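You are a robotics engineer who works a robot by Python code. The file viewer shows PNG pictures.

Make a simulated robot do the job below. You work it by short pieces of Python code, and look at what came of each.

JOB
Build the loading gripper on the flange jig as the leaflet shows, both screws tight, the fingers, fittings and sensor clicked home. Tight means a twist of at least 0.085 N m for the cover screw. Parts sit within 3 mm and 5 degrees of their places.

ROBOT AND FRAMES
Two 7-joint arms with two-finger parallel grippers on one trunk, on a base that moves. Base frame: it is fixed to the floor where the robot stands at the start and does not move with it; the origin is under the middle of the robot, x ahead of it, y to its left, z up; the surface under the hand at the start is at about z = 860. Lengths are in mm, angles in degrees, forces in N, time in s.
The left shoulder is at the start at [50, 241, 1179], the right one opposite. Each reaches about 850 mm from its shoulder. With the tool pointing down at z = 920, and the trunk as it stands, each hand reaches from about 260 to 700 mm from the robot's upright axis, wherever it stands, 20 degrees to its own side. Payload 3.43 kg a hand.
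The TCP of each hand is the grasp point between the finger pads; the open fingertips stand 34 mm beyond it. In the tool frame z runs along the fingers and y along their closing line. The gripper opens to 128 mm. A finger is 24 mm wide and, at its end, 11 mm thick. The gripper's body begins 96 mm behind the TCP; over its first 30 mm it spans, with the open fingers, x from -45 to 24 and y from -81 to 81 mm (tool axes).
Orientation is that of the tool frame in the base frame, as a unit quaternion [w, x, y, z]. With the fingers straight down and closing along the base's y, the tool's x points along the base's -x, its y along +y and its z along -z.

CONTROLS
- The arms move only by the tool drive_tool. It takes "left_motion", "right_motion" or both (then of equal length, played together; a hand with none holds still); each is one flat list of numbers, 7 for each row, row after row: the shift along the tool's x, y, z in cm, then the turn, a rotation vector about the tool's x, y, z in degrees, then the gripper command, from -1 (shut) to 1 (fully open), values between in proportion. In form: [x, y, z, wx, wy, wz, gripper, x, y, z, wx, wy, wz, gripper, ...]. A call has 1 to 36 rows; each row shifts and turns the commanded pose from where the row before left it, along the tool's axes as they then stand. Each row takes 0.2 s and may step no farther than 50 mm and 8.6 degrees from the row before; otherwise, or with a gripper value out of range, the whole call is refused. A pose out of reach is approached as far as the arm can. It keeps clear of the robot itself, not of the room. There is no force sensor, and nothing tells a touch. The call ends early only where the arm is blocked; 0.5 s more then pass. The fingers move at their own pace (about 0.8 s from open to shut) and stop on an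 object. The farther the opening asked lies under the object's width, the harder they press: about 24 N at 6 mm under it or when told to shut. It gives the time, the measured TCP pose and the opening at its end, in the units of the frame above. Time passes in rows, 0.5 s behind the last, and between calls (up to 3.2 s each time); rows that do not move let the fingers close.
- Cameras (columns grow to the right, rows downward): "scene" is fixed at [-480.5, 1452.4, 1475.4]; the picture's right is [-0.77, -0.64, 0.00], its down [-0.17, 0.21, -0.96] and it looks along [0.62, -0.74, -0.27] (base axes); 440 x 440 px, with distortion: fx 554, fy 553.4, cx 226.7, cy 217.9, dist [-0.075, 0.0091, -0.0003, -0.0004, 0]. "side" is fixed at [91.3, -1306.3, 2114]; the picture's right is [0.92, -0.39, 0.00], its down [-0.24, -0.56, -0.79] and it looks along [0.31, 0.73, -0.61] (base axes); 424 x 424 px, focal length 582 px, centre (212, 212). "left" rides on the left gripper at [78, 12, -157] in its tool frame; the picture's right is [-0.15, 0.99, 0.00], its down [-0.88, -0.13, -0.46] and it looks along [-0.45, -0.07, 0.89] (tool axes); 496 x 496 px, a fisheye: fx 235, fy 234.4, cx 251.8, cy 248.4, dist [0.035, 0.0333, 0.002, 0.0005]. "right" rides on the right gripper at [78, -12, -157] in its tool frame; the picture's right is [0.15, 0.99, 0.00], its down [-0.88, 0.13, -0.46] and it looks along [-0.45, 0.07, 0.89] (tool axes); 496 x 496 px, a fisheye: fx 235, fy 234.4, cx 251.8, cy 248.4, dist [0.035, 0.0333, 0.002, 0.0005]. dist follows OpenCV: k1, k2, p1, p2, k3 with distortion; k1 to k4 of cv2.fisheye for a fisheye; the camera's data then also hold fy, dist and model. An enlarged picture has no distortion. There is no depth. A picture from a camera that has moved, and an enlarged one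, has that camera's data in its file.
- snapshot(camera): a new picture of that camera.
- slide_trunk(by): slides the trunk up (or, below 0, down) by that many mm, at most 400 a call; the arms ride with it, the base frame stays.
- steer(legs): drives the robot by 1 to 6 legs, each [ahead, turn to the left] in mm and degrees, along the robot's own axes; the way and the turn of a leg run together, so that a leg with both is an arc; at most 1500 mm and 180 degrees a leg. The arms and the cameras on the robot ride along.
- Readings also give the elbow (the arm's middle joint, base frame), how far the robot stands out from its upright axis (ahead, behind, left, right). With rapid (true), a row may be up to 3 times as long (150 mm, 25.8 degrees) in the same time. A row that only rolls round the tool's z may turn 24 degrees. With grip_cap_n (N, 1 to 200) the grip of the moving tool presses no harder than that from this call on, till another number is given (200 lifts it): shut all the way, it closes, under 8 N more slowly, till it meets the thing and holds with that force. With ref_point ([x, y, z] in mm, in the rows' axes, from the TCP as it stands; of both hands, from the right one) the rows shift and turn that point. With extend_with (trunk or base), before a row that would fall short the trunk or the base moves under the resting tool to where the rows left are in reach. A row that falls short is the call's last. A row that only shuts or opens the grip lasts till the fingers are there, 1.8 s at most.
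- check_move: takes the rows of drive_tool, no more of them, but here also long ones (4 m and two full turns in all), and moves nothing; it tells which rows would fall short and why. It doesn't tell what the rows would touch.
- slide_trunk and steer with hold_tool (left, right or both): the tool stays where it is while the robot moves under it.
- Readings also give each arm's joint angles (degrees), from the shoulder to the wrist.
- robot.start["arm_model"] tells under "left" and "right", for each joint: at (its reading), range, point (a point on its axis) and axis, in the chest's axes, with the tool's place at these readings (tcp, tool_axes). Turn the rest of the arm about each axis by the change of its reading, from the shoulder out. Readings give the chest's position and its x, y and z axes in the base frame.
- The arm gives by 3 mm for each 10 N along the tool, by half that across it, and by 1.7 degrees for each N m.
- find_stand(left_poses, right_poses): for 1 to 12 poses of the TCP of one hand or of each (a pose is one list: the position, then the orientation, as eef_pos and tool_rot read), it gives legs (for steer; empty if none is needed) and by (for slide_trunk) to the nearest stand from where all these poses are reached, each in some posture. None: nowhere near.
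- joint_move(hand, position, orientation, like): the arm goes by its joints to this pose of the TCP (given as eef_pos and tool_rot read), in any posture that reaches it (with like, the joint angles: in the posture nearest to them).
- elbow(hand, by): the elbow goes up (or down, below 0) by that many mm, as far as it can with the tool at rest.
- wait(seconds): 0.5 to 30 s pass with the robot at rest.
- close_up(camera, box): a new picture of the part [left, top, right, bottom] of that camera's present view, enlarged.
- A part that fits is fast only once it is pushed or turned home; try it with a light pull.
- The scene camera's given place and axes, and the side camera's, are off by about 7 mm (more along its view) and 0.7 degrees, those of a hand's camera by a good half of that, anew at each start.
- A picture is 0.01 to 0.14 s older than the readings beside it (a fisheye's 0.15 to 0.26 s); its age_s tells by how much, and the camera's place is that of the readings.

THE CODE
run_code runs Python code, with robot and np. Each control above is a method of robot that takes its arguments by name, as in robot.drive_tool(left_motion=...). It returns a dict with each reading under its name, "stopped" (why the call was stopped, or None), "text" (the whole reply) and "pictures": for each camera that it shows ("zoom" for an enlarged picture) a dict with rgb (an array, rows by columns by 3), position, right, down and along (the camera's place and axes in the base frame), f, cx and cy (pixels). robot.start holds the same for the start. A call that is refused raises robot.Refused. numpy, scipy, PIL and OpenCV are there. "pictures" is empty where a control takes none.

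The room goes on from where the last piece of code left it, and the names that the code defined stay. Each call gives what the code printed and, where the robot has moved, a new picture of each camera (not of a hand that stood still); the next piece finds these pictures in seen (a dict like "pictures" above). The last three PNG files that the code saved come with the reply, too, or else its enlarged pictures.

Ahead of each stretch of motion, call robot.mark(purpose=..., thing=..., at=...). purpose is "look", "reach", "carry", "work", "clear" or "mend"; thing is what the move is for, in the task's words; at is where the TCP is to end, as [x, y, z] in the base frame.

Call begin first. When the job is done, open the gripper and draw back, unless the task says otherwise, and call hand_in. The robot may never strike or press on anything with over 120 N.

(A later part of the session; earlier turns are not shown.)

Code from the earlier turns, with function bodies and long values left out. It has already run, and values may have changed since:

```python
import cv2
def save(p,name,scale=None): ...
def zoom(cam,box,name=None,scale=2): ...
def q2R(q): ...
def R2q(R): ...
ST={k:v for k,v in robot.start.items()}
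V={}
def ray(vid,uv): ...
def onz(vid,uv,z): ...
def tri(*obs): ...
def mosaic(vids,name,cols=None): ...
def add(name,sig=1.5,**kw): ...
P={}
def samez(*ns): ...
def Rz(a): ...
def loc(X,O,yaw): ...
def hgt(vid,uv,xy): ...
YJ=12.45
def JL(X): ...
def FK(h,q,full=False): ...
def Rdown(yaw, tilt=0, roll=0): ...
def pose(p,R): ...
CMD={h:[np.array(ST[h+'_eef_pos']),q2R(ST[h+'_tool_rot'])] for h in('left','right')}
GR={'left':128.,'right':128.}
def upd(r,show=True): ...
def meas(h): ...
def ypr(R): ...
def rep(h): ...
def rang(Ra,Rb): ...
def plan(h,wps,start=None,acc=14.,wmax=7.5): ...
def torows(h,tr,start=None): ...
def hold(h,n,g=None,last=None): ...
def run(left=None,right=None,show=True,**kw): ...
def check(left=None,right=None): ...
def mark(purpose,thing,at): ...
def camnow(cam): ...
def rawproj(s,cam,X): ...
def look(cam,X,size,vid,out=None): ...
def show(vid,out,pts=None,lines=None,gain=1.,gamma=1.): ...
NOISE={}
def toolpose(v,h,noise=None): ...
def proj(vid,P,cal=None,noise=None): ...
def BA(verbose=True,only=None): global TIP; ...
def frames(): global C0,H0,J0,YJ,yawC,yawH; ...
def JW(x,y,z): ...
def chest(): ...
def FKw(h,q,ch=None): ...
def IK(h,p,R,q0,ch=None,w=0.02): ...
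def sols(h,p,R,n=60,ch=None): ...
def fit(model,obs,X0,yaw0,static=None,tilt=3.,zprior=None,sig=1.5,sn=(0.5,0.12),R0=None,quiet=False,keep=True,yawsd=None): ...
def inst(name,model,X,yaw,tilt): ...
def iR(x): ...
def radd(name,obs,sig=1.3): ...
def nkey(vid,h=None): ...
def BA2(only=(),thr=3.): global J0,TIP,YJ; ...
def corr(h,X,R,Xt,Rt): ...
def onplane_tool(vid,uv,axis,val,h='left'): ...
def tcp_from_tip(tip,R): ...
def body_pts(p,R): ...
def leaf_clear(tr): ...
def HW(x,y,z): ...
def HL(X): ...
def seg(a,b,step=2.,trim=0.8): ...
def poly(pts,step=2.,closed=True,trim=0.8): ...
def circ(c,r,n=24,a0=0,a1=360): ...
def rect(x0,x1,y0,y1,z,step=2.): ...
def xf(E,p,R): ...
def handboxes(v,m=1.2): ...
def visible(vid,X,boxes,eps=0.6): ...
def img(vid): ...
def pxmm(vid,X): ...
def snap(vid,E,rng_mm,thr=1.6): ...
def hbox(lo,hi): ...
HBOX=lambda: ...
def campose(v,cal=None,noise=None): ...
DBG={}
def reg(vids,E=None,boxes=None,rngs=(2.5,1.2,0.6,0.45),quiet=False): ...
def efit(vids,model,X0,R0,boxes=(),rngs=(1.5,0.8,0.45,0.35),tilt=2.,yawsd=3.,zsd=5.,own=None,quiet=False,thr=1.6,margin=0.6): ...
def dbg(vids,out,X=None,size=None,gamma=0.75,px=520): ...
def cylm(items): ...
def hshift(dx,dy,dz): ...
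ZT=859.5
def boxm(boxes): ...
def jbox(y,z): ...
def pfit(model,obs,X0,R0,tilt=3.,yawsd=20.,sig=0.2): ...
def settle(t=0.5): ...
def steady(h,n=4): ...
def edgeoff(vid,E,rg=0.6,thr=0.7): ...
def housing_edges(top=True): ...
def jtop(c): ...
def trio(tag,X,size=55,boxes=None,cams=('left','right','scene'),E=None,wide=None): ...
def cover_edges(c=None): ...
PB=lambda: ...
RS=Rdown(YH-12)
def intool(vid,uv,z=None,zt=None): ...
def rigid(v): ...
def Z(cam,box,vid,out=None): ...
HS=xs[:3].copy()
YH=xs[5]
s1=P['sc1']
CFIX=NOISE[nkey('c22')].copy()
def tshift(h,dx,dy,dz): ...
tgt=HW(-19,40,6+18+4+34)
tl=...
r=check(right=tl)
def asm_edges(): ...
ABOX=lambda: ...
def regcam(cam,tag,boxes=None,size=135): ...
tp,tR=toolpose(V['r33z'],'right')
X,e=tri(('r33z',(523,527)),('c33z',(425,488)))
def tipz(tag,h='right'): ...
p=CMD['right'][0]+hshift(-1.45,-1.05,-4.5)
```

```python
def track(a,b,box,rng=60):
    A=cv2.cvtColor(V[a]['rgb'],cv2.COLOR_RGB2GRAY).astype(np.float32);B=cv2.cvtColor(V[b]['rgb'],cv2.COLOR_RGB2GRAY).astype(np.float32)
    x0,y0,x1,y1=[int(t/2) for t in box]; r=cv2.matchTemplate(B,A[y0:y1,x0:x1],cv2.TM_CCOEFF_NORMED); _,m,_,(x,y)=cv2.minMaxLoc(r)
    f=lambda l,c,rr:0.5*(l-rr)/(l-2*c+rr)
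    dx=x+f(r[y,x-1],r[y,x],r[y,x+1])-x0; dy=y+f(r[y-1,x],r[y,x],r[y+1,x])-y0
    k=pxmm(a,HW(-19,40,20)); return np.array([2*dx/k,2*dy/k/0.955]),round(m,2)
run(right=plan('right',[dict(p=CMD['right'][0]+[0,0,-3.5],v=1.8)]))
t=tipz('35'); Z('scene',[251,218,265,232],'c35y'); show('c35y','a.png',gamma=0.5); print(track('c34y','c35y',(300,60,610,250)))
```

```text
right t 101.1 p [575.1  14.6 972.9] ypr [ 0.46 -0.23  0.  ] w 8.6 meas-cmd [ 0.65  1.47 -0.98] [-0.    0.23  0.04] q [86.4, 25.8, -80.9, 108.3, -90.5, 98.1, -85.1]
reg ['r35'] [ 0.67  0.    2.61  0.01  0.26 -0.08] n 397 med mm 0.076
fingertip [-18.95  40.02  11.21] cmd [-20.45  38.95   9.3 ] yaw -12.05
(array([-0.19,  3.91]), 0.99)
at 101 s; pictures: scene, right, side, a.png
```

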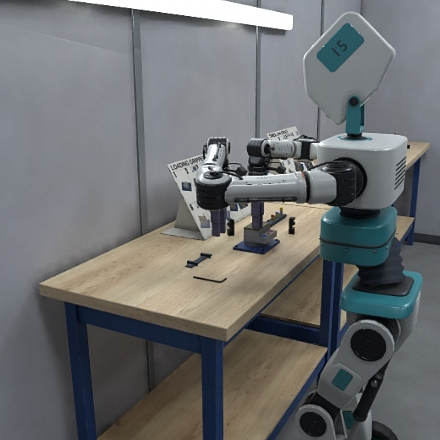

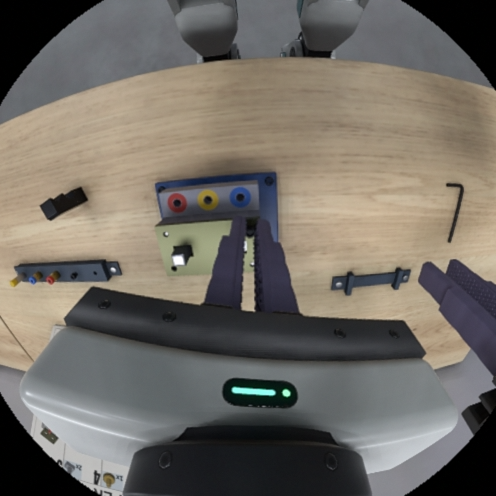

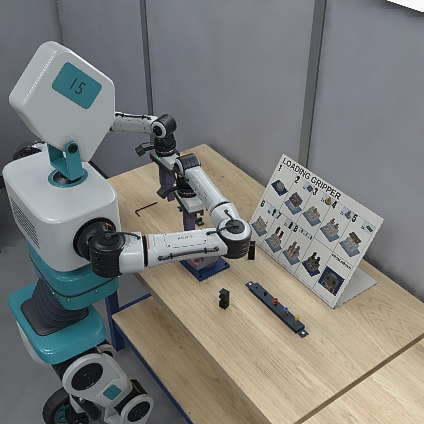

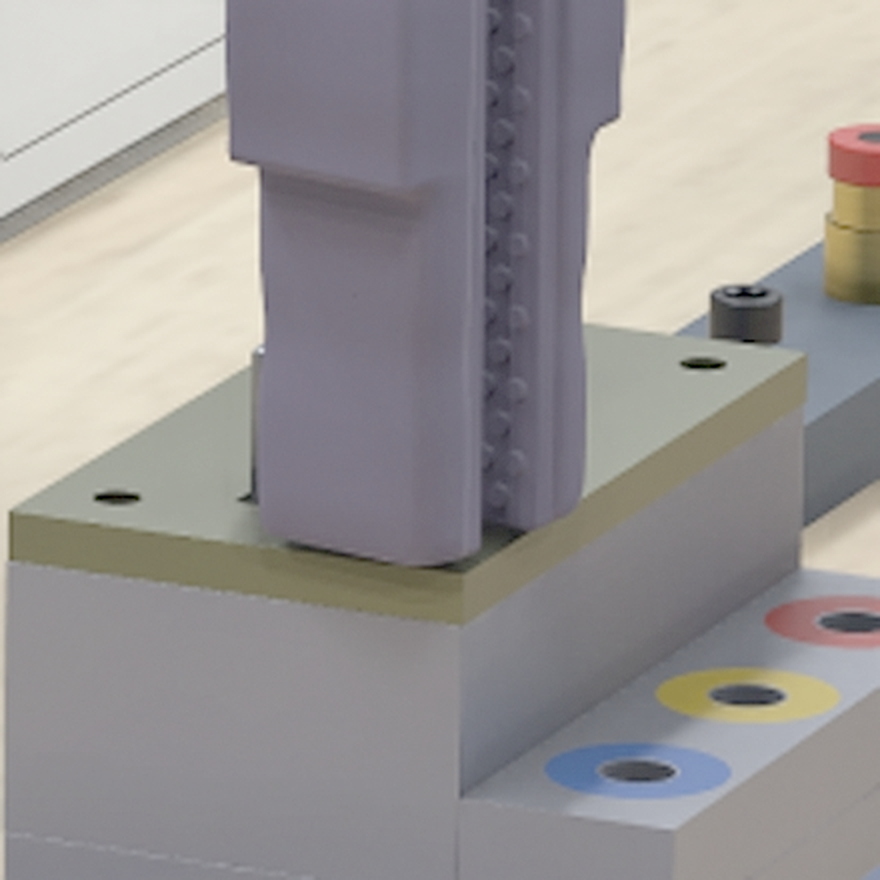

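```python
run(right=plan('right',[dict(p=CMD['right'][0]+[0,0,-3.0],v=1.5)]))
t=tipz('36'); Z('scene',[251,218,265,232],'c36y'); show('c36y','a.png',gamma=0.5); print(track('c35y','c36y',(300,60,610,250)))
look('right',HW(-19,40,15),50,'r36z'); show('r36z','b.png',gamma=0.65)
```

```text
right t 101.8 p [575.   14.5 972.9] ypr [ 0.46 -0.11  0.  ] w 8.6 meas-cmd [0.55 1.37 2.02] [-0.    0.11  0.04] q [86.4, 25.9, -80.9, 108.5, -90.6, 98.0, -85.0]
reg ['r36'] [ 1.01  0.45  0.6  -0.02  0.29 -0.26] n 397 med mm 0.069
fingertip [-18.75  39.91   9.24] cmd [-20.45  38.95   6.3 ] yaw -12.19
(array([-0.04,  0.44]), 1.0)
at 102 s; pictures: scene, side, a.png, b.png
```

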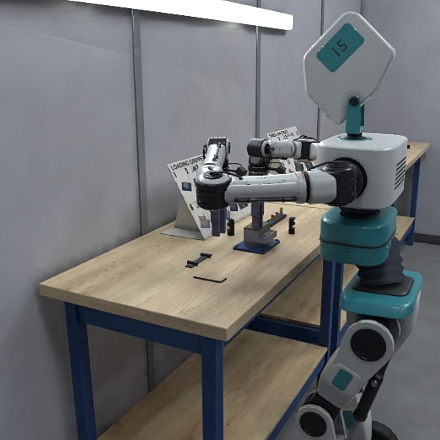

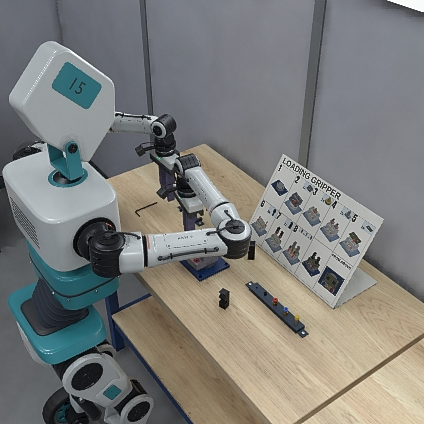

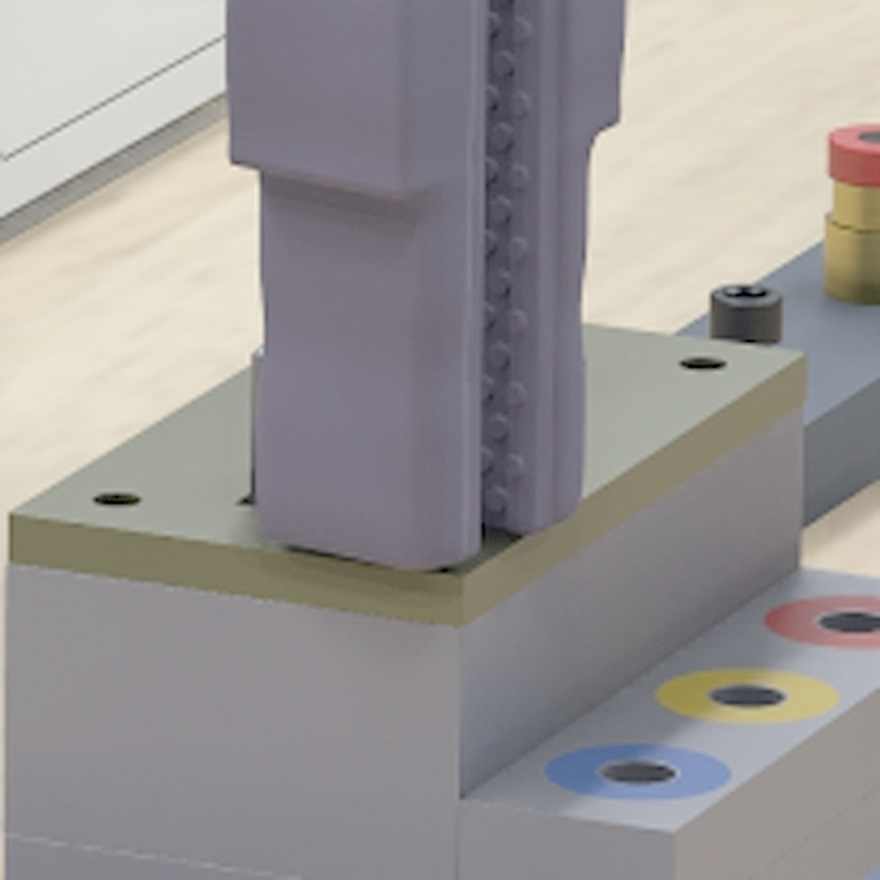

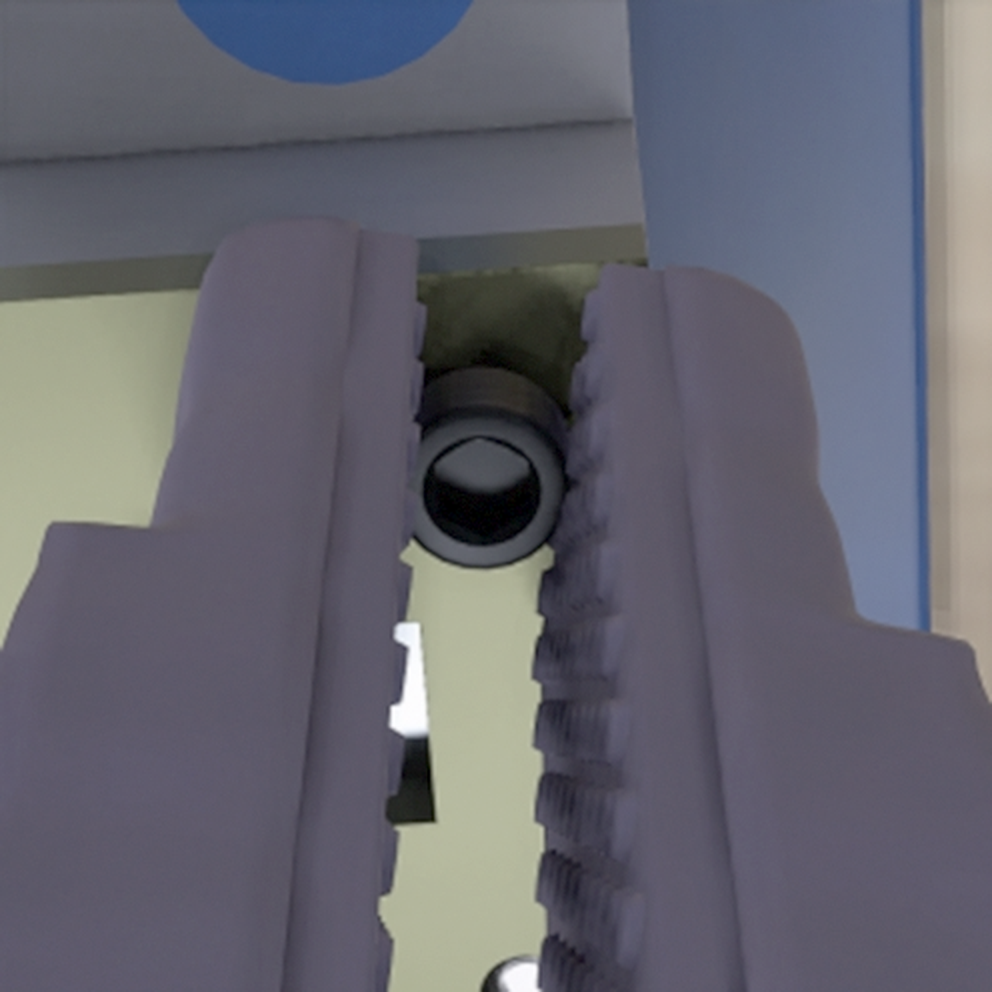

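```python
p0=CMD['right'][0]+[0,0,2.2]
tl=[(p0,CMD['right'][1],0.),(p0,CMD['right'][1],17.),(p0,CMD['right'][1],17.),(p0,CMD['right'][1],17.)]
mark('clear','cover screw',p0); run(right=tl,show=False)
s2=P['sc2']; hov=tcp_from_tip(s2+[0,0,3],RS)+[-0.2,-1.2,-0.4]
tl=plan('right',[dict(p=p0+[0,0,32],v=14,r=8),dict(p=p0+hshift(-5,-130,34),g=24,v=36,r=50),dict(p=hov+[-10,5,40],v=34,r=25),dict(p=hov+[0,0,12],v=20,r=6),dict(p=hov,v=8)],acc=11)
r=check(right=tl)
if 'every row' in r['text']:
    mark('reach','cover screw',hov); run(right=tl); steady('right')
    look('right',s2,60,'r37'); show('r37','a.png',[s2],gamma=0.6)
    Z('scene',[251,218,265,232],'c37y'); show('c37y','b.png',gamma=0.5); look('left',HW(-19,40,12),45,'l37z'); show('l37z','c.png',gamma=0.55)
```

```text
16 rows: every row is in reach
right t 106.6 p [ 714.2 -245.9  919.2] ypr [ 0.57 -0.   -0.23] w 23.5 meas-cmd [ 1.61 -0.73  0.09] [-0.23 -0.    0.15] q [78.0, 61.1, -79.0, 96.3, -95.8, 91.3, -132.8]
steady after 2 [ 714.1 -245.8  919.7  174.7  -12.1 1181.4 -350.    51. ]
at 108 s; pictures: scene, right, side, a.png, b.png, c.png
```

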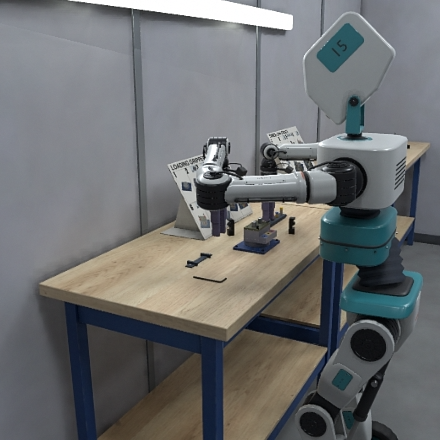

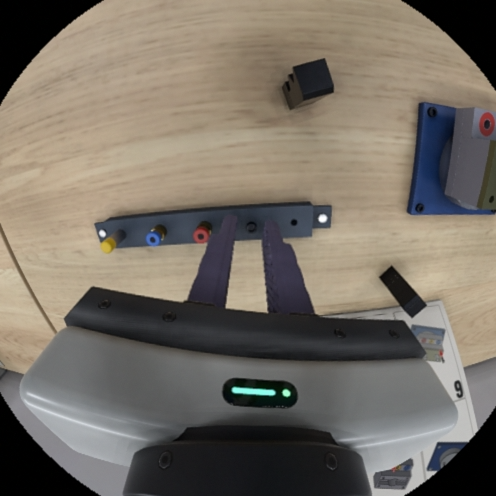

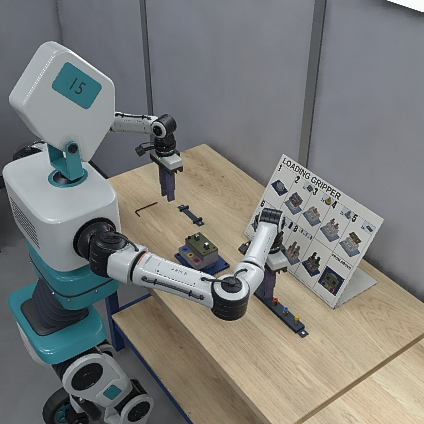

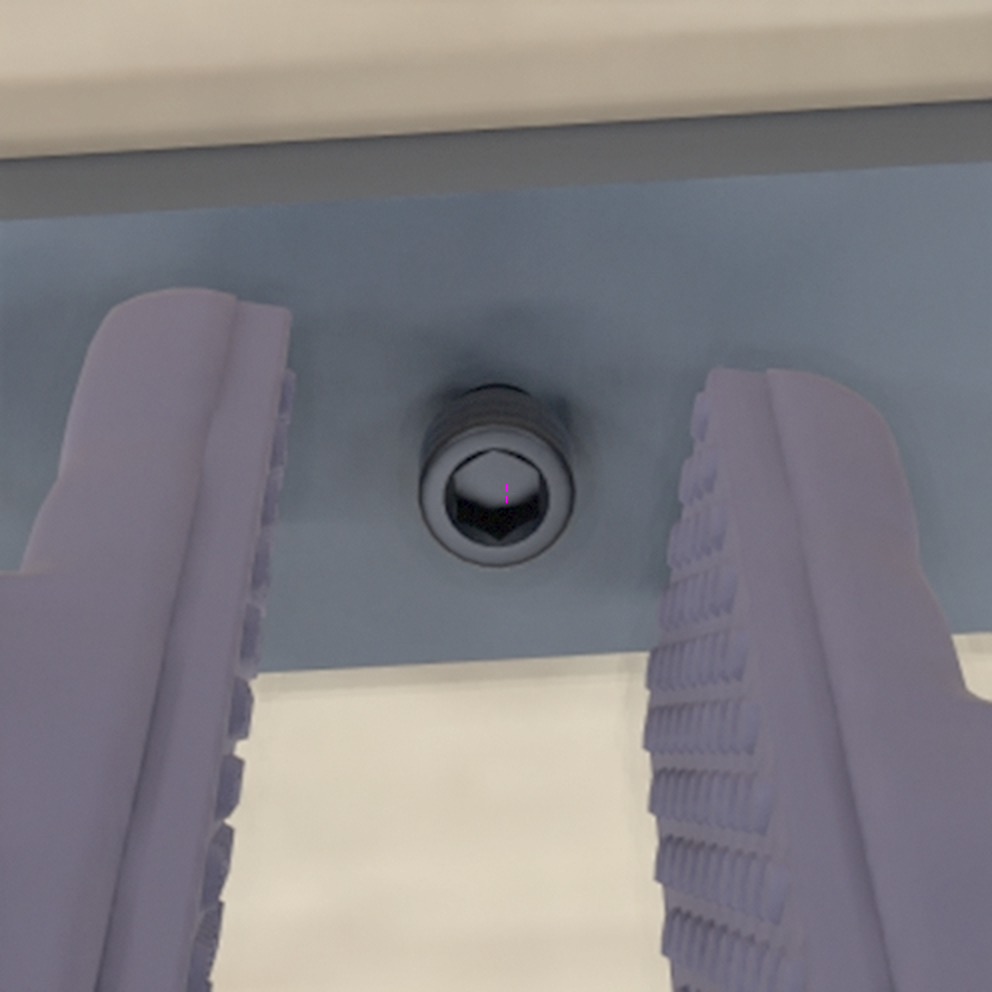

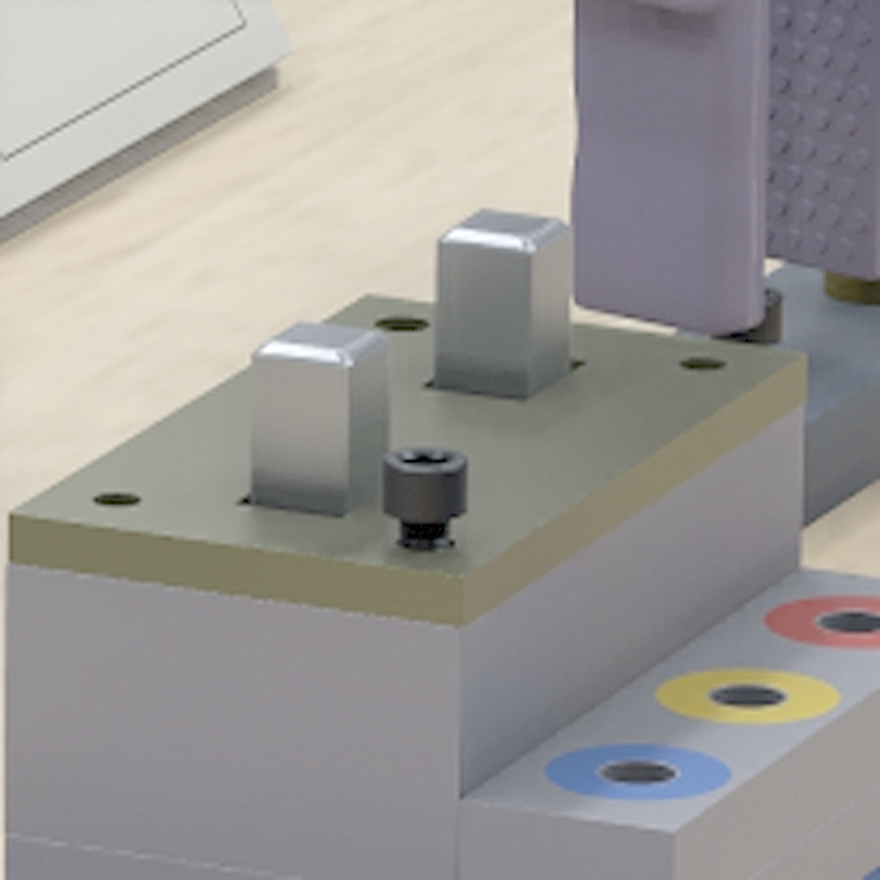

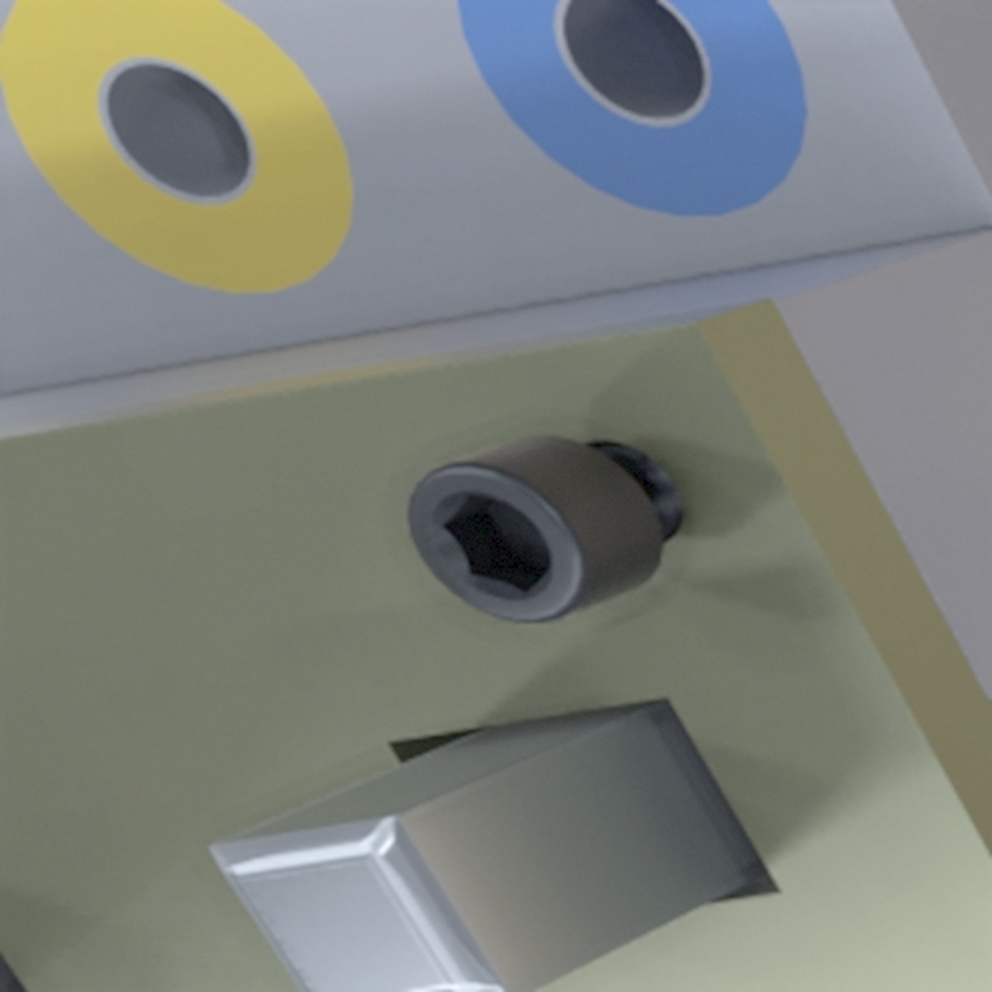

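```python
o=intool('r37',(497,497),z=s2[2]); print(o)
p=tshift('right',o[0],o[1],o[2]-28.2)
mark('reach','cover screw',p); run(right=plan('right',[dict(p=tshift('right',o[0],o[1],4),v=4,r=2),dict(p=p,v=4)]),show=False); run(right=hold('right',1,g=0))
tgt=HW(19,-40,6+16+4.5+34)+hshift(-1.2,-0.9,-0.5)
tl=plan('right',[dict(p=p+[0,0,18],v=6,r=4),dict(p=p+[-8,12,90],v=30,r=35),dict(p=tgt+hshift(3,-25,16),v=34,r=16),dict(p=tgt+[0,0,9],v=18,r=6),dict(p=tgt,v=5)],acc=10)
r=check(right=tl); print(ST['right_grip_width'])
if 'every row' in r['text'] and 7<ST['right_grip_width']<11:
    mark('carry','cover screw',tgt); run(right=tl); steady('right')
    t=tipz('38'); regcam('scene','38')
    Z('scene',[251,214,265,228],'c38y'); show('c38y','a.png',gamma=0.5); look('right',HW(19,-40,15),50,'r38z'); show('r38z','b.png',gamma=0.65); look('side',HW(19,-40,15),50,'s38z'); show('s38z','c.png',gamma=0.65)
```

```text
[ 0.7   1.2  36.63]
right t 109.5 p [ 712.  -243.4  910. ] ypr [ 0.57 -0.   -0.23] w 9.0 meas-cmd [ 0.12  0.58 -0.67] [-0.23 -0.    0.15] q [77.1, 61.1, -79.3, 96.6, -96.4, 90.2, -132.4]
16 rows: every row is in reach
9.0
right t 113.1 p [629.  -55.6 989.8] ypr [ 0.57 -0.   -0.11] w 8.5 meas-cmd [-0.01  1.01 -0.78] [-0.11 -0.    0.15] q [87.1, 37.4, -77.9, 106.4, -89.2, 100.7, -98.5]
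steady after 1 [ 629.1  -55.8  989.9  174.1  -11.1 1179.3 -350.    51. ]
reg ['r38'] [ 0.54  0.4   0.22  0.28  0.39 -0.19] n 463 med mm 0.086
fingertip [ 18.17 -40.07  25.26] cmd [ 17.8 -40.9  26. ] yaw -12.19
at 114 s; pictures: scene, right, side, a.png, b.png, c.png
```

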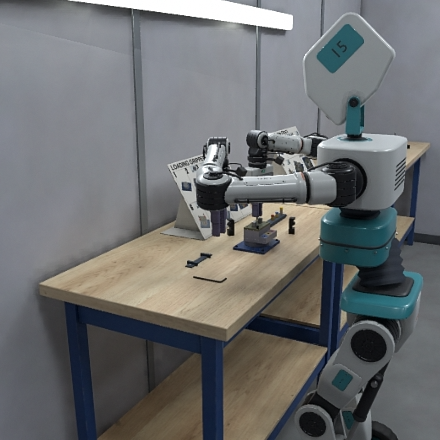

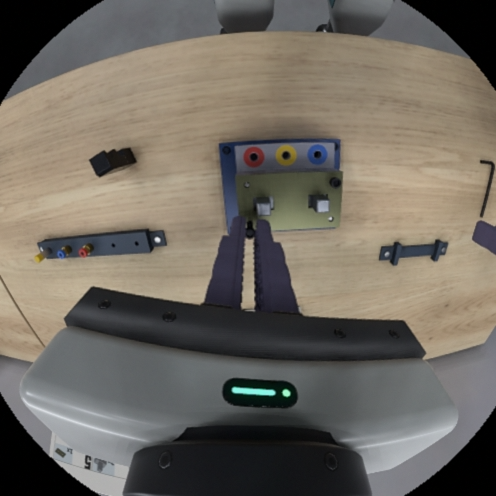

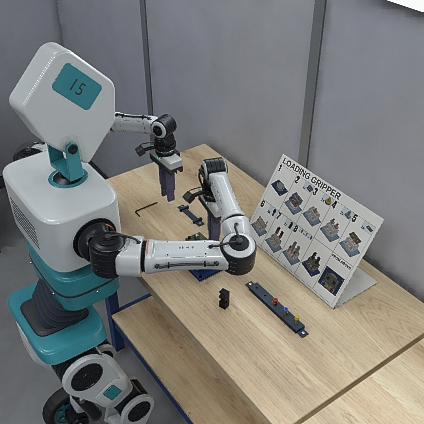

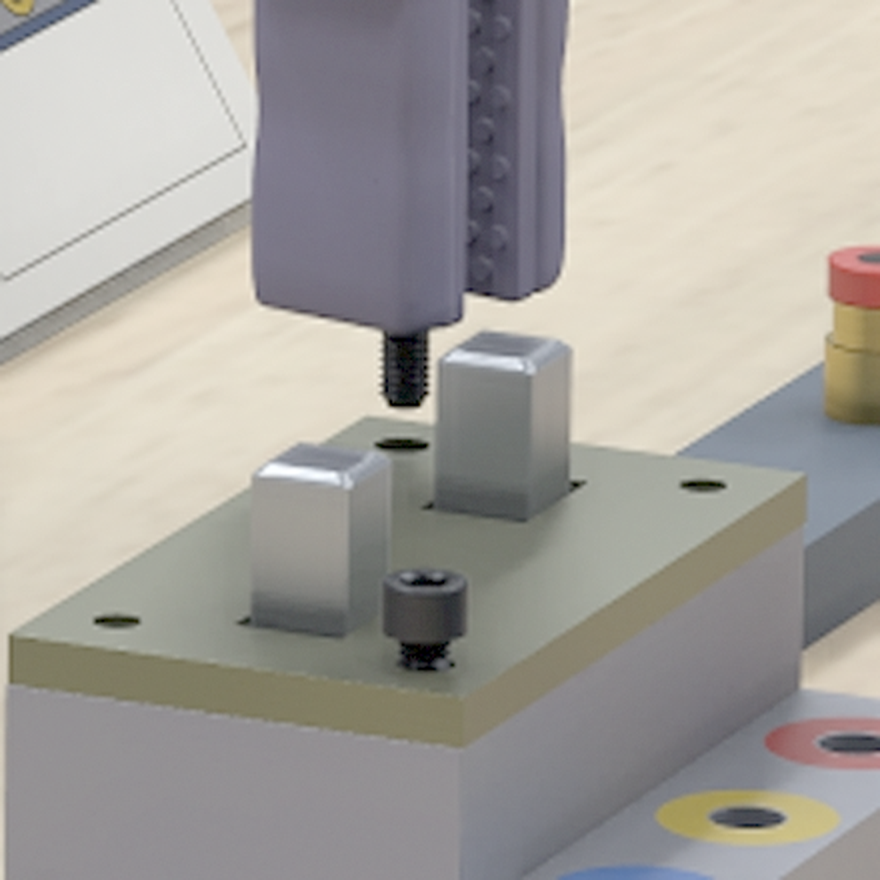

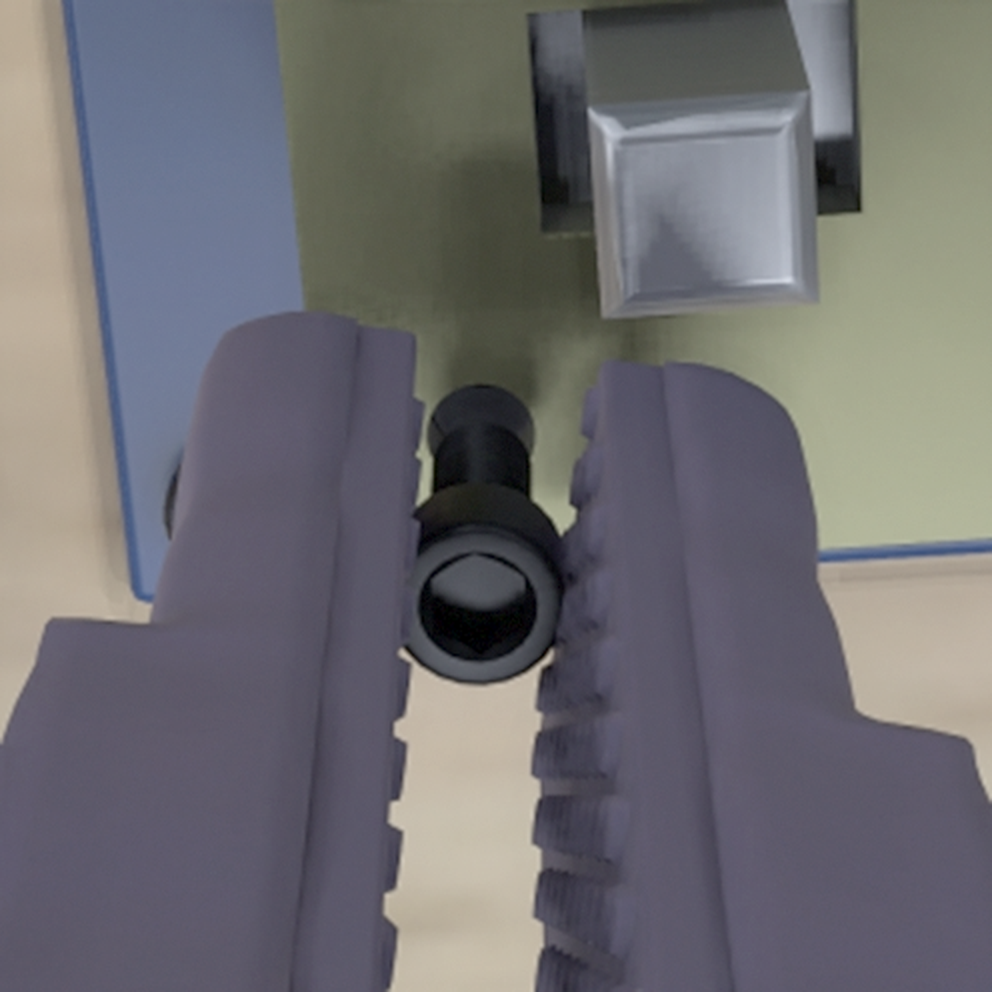

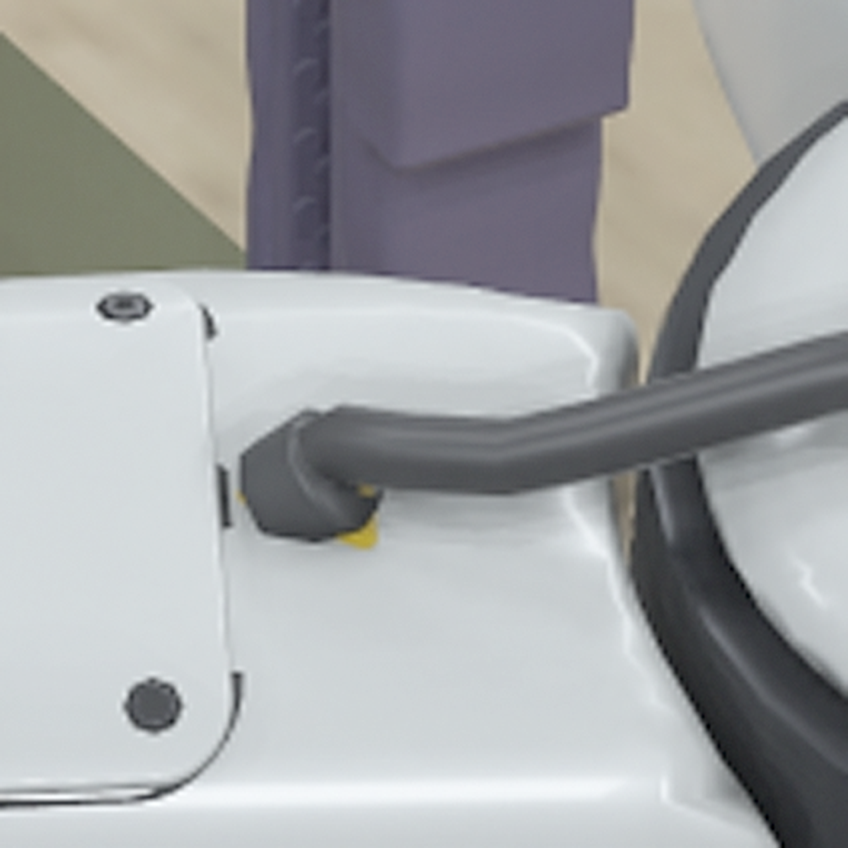

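```python
X,e=tri(('r38z',(481,472)),('c38y',(405,396))); Hh,e2=tri(('r38z',(482,433)),('c38y',(402,444))); print(HL(X),e,HL(Hh),e2)
d=HL(Hh)-HL(X); print(d)
if np.abs(d[:2]).max()<1.5:
    p=CMD['right'][0]+hshift(d[0],d[1],-2)
    zt=HL(X)[2]-1.1   # tip face
    run(right=plan('right',[dict(p=p,v=1.5,r=0.5),dict(p=p+[0,0,2-zt+2],v=2,r=0),dict(p=p+[0,0,2-zt-6.6],v=2.5)]))
    t=tipz('39'); Z('scene',[251,214,265,228],'c39y'); show('c39y','a.png',gamma=0.5); print(track('c38y','c39y',(300,20,570,200)), zt)
    look('right',HW(19,-40,15),50,'r39z'); show('r39z','b.png',gamma=0.65)
```

```text
[ 18.82 -40.22  11.97] [0.06, 0.06] [ 18.81 -40.08   6.08] [0.18, 0.18]
[-0.    0.13 -5.89]
right t 115.7 p [629.4 -55.  973. ] ypr [ 0.57 -0.12 -0.11] w 8.5 meas-cmd [ 0.42  1.47 -0.11] [-0.12  0.11  0.15] q [85.3, 37.7, -78.8, 106.8, -91.0, 99.1, -98.7]
reg ['r39'] [ 0.83 -0.18  2.26  0.04  0.31 -0.17] n 453 med mm 0.089
fingertip [ 18.46 -40.29  10.4 ] cmd [ 17.8  -40.77   8.53] yaw -12.03
(array([-0.35, 15.74]), 0.98) 10.87244526563952
at 116 s; pictures: scene, right, side, a.png, b.png
```

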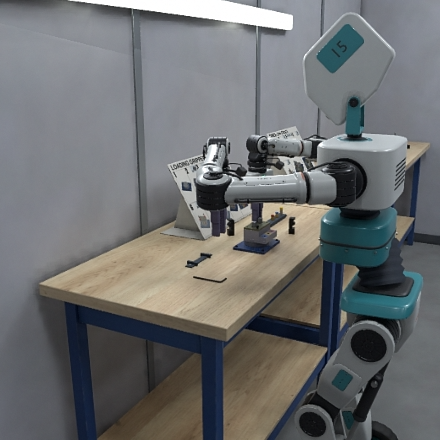

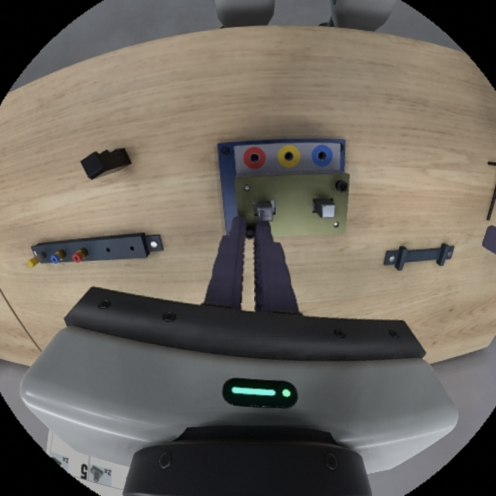

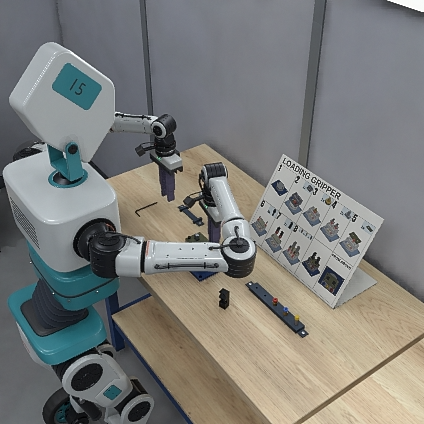

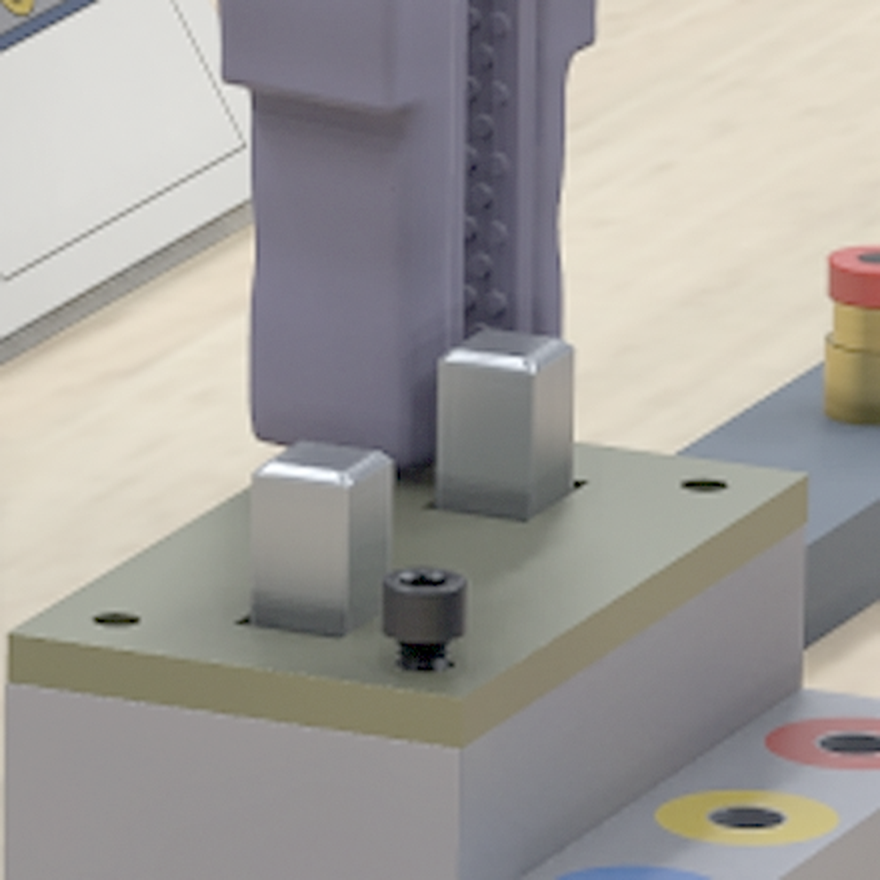

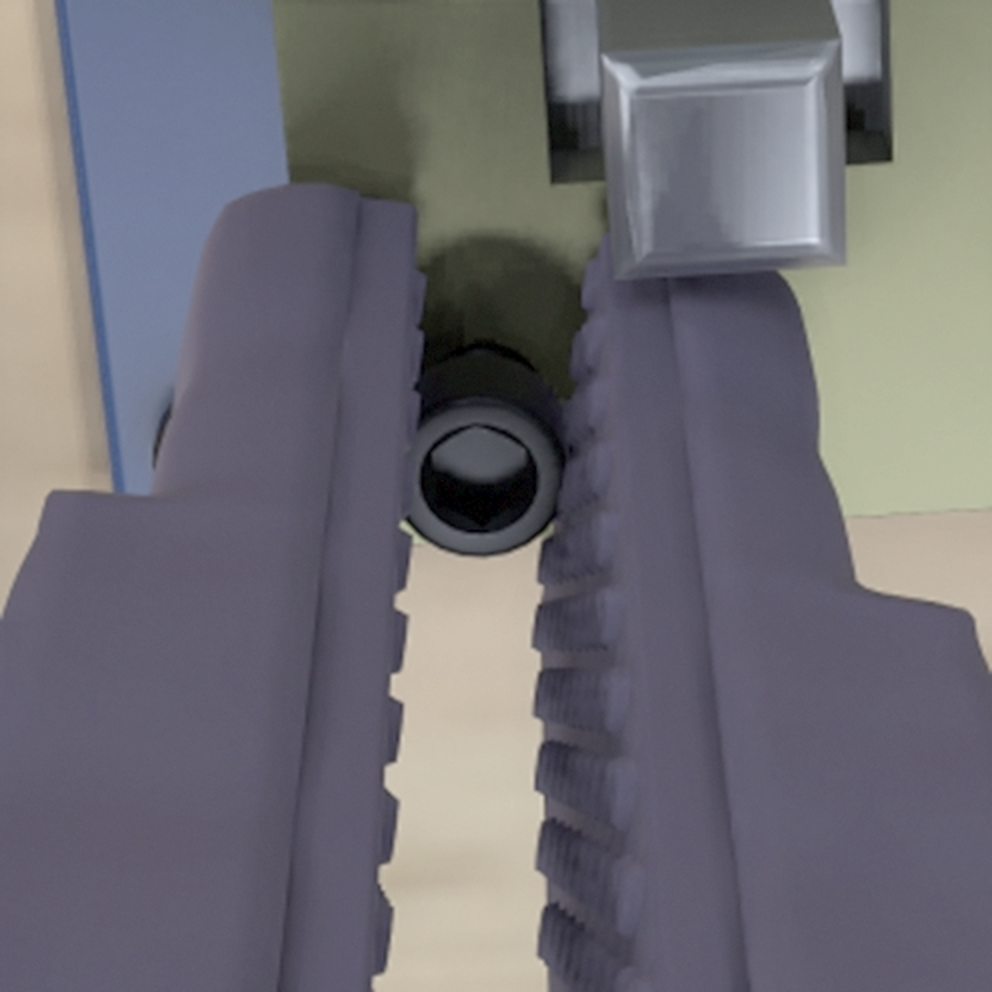

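```python
look('left',[530,315,862],130,'l40k'); show('l40k','a.png',gamma=0.7)
zc=ZT+2.5
for v,pts in [('l23k',[(762,396),(300,454),(122,661),(128,540)])]: print([JL(onz(v,uv,zc)) for uv in pts])
psi=YH-60
KH=JW(10,135,965)   # key tip at hand-over
RL=Rdown(psi,90); pL=KH+[0,0,22]-RL[:,2]*32
print(sols('left',pL,RL,12))
RR=Rdown(psi-90); print(sols('right',KH+[0,0,79],RR,8))
print(ST['left_joint angles'])
```

```text
[array([ 49.13, 353.5 , 862.  ]), array([-18.51, 353.58, 862.  ]), array([-44.15, 319.36, 862.  ]), array([-44.03, 342.18, 862.  ])]
[array([ -9.  ,  19.48,  -6.41, 126.  ,  86.81, -47.6 , -57.96]), array([  9.4 ,  54.75, -39.77, 126.  , 129.86,  -9.58, -83.38]), array([  21.02,   60.57,  -54.26,  125.99, -164.  ,   -6.58, -145.86]), array([  61.73,   64.82, -101.17,  126.  , -101.61,  -22.52,  159.96]), array([ -9.65,   6.47,   0.87, 126.  , -98.59,  60.93, 120.33]), array([  -4.66,  -23.  ,   18.38,  126.  , -111.52,   90.71,  112.18]), array([ 13.42,  57.23, -44.94, 126.01, -30.83,   7.3 ,  78.74]), array([ 16.15,  58.6 , -48.34, 126.01, -14.17,   6.51,  62.94]), array([ 22.83,  61.18, -56.43, 126.02,  25.26,   6.95,  25.33]), array([  75.67,   62.67, -117.22,  126.01,   83.73,   29.12,  -22.42])]
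[array([  84.08,    2.55,  -64.05,   85.77,   81.46, -115.  , -129.37]), array([ 101.38,    7.26,  -85.59,   85.77,  100.89,  -96.58, -129.76]), array([ 94.22,   6.16, -76.79,  85.75, -86.72, 103.91,  51.15]), array([ 117.94,    5.58, -106.02,   85.76,  -60.89,   80.5 ,   44.4 ])]
[86.9, 33.0, -76.0, 102.4, 90.1, -102.5, 68.4]
at 116 s; pictures: a.png
```

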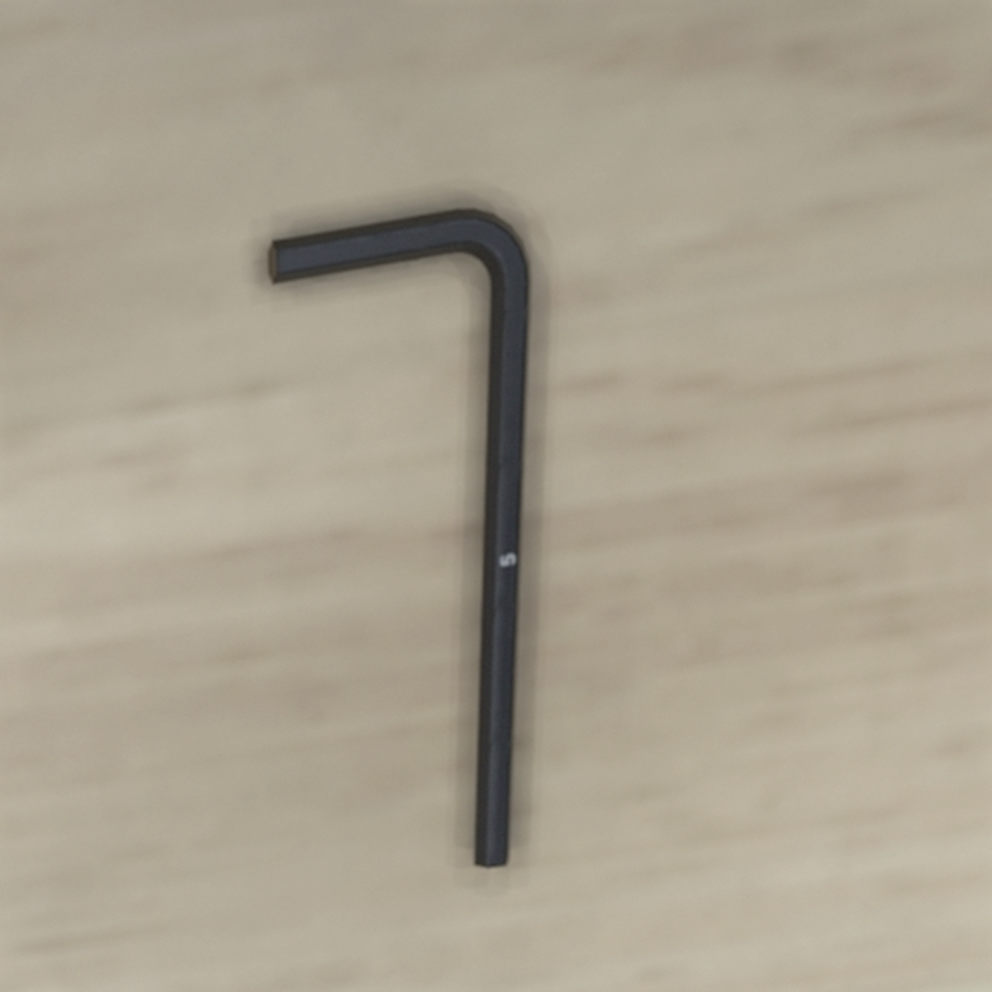

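```python
zc=ZT+2.5
print([JL(onz('l40k',uv,zc)) for uv in [(491,864),(509,330),(272,261),(430,235)]])
KT=JW(49.1,353.6,zc); RK=Rdown(YJ); KEY0=(KT.copy(),YJ)
gK=tcp_from_tip(JW(49.1-20,353.6,ZT+0.6),RK); hov=gK+[0,0,9]
psi=YH-80; KH=JW(5,140,967); RL=Rdown(psi,90); pL=KH+[0,0,20]-RL[:,2]*32.1; RR=Rdown(psi-90)
p0=CMD['right'][0]+[0,0,1.2]; Rr=CMD['right'][1]
rel=[(p0,Rr,0.),(p0,Rr,17.),(p0,Rr,17.),(p0,Rr,17.)]
g0=GR['right']; GR['right']=17.; up=plan('right',[dict(p=p0+[0,0,30],v=14,r=8),dict(p=p0+hshift(-10,0,95),R=Rdown(YH-50),g=26,v=24)],start=(p0,Rr)); GR['right']=g0
tl=plan('left',[dict(p=hov+[0,-8,40],R=RK,g=22,v=26,r=25),dict(p=hov,v=12)])
t2=plan('left',[dict(p=gK+[0,0,50],r=25),dict(p=pL+hshift(0,60,8),R=RL,r=30),dict(p=pL)],start=(gK,RK))
check(left=tl+t2)
r=check(left=tl,right=rel+up)
if 'every row' in r['text']:
    mark('clear','cover screw',up[-1][0]); run(right=rel,show=False); mark('reach','hex key',hov); run(left=tl,right=up); steady('left')
    look('left',JW(10,345,zc),120,'l41'); show('l41','a.png',gamma=0.7); look('scene',JW(20,353,zc+10),80,'c41','b.png'); Z('scene',[251,214,265,228],'c41y'); show('c41y','c.png',gamma=0.5)
```

```text
[array([ 49.06, 353.81, 862.  ]), array([-29.15, 353.52, 862.  ]), array([-42.97, 320.54, 862.  ]), array([-42.88, 342.23, 862.  ])]
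31 rows: every row is in reach
16 rows: every row is in reach
left t 119.9 p [554.7 329.8 902.2] ypr [12.29  0.11 -0.01] w 22.2 meas-cmd [-0.68 -1.5  -0.9 ] [ 0.01 -0.11 -0.06] q [76.8, 52.0, -81.0, 105.7, 81.7, -90.7, 52.2]
right t 119.9 p [ 618.7  -57.9 1070.1] ypr [-37.81   0.15  -0.07] w 25.3 meas-cmd [-0.51  0.73  0.79] [-0.15 -0.07 -0.25] q [102.4, 37.3, -82.4, 104.9, -76.5, 102.0, -59.5]
steady after 1 [ 554.7  329.8  902.2  173.3  -11.1 1180.3 -350.    51. ]
at 120 s; pictures: scene, right, left, side, a.png, b.png, c.png
```

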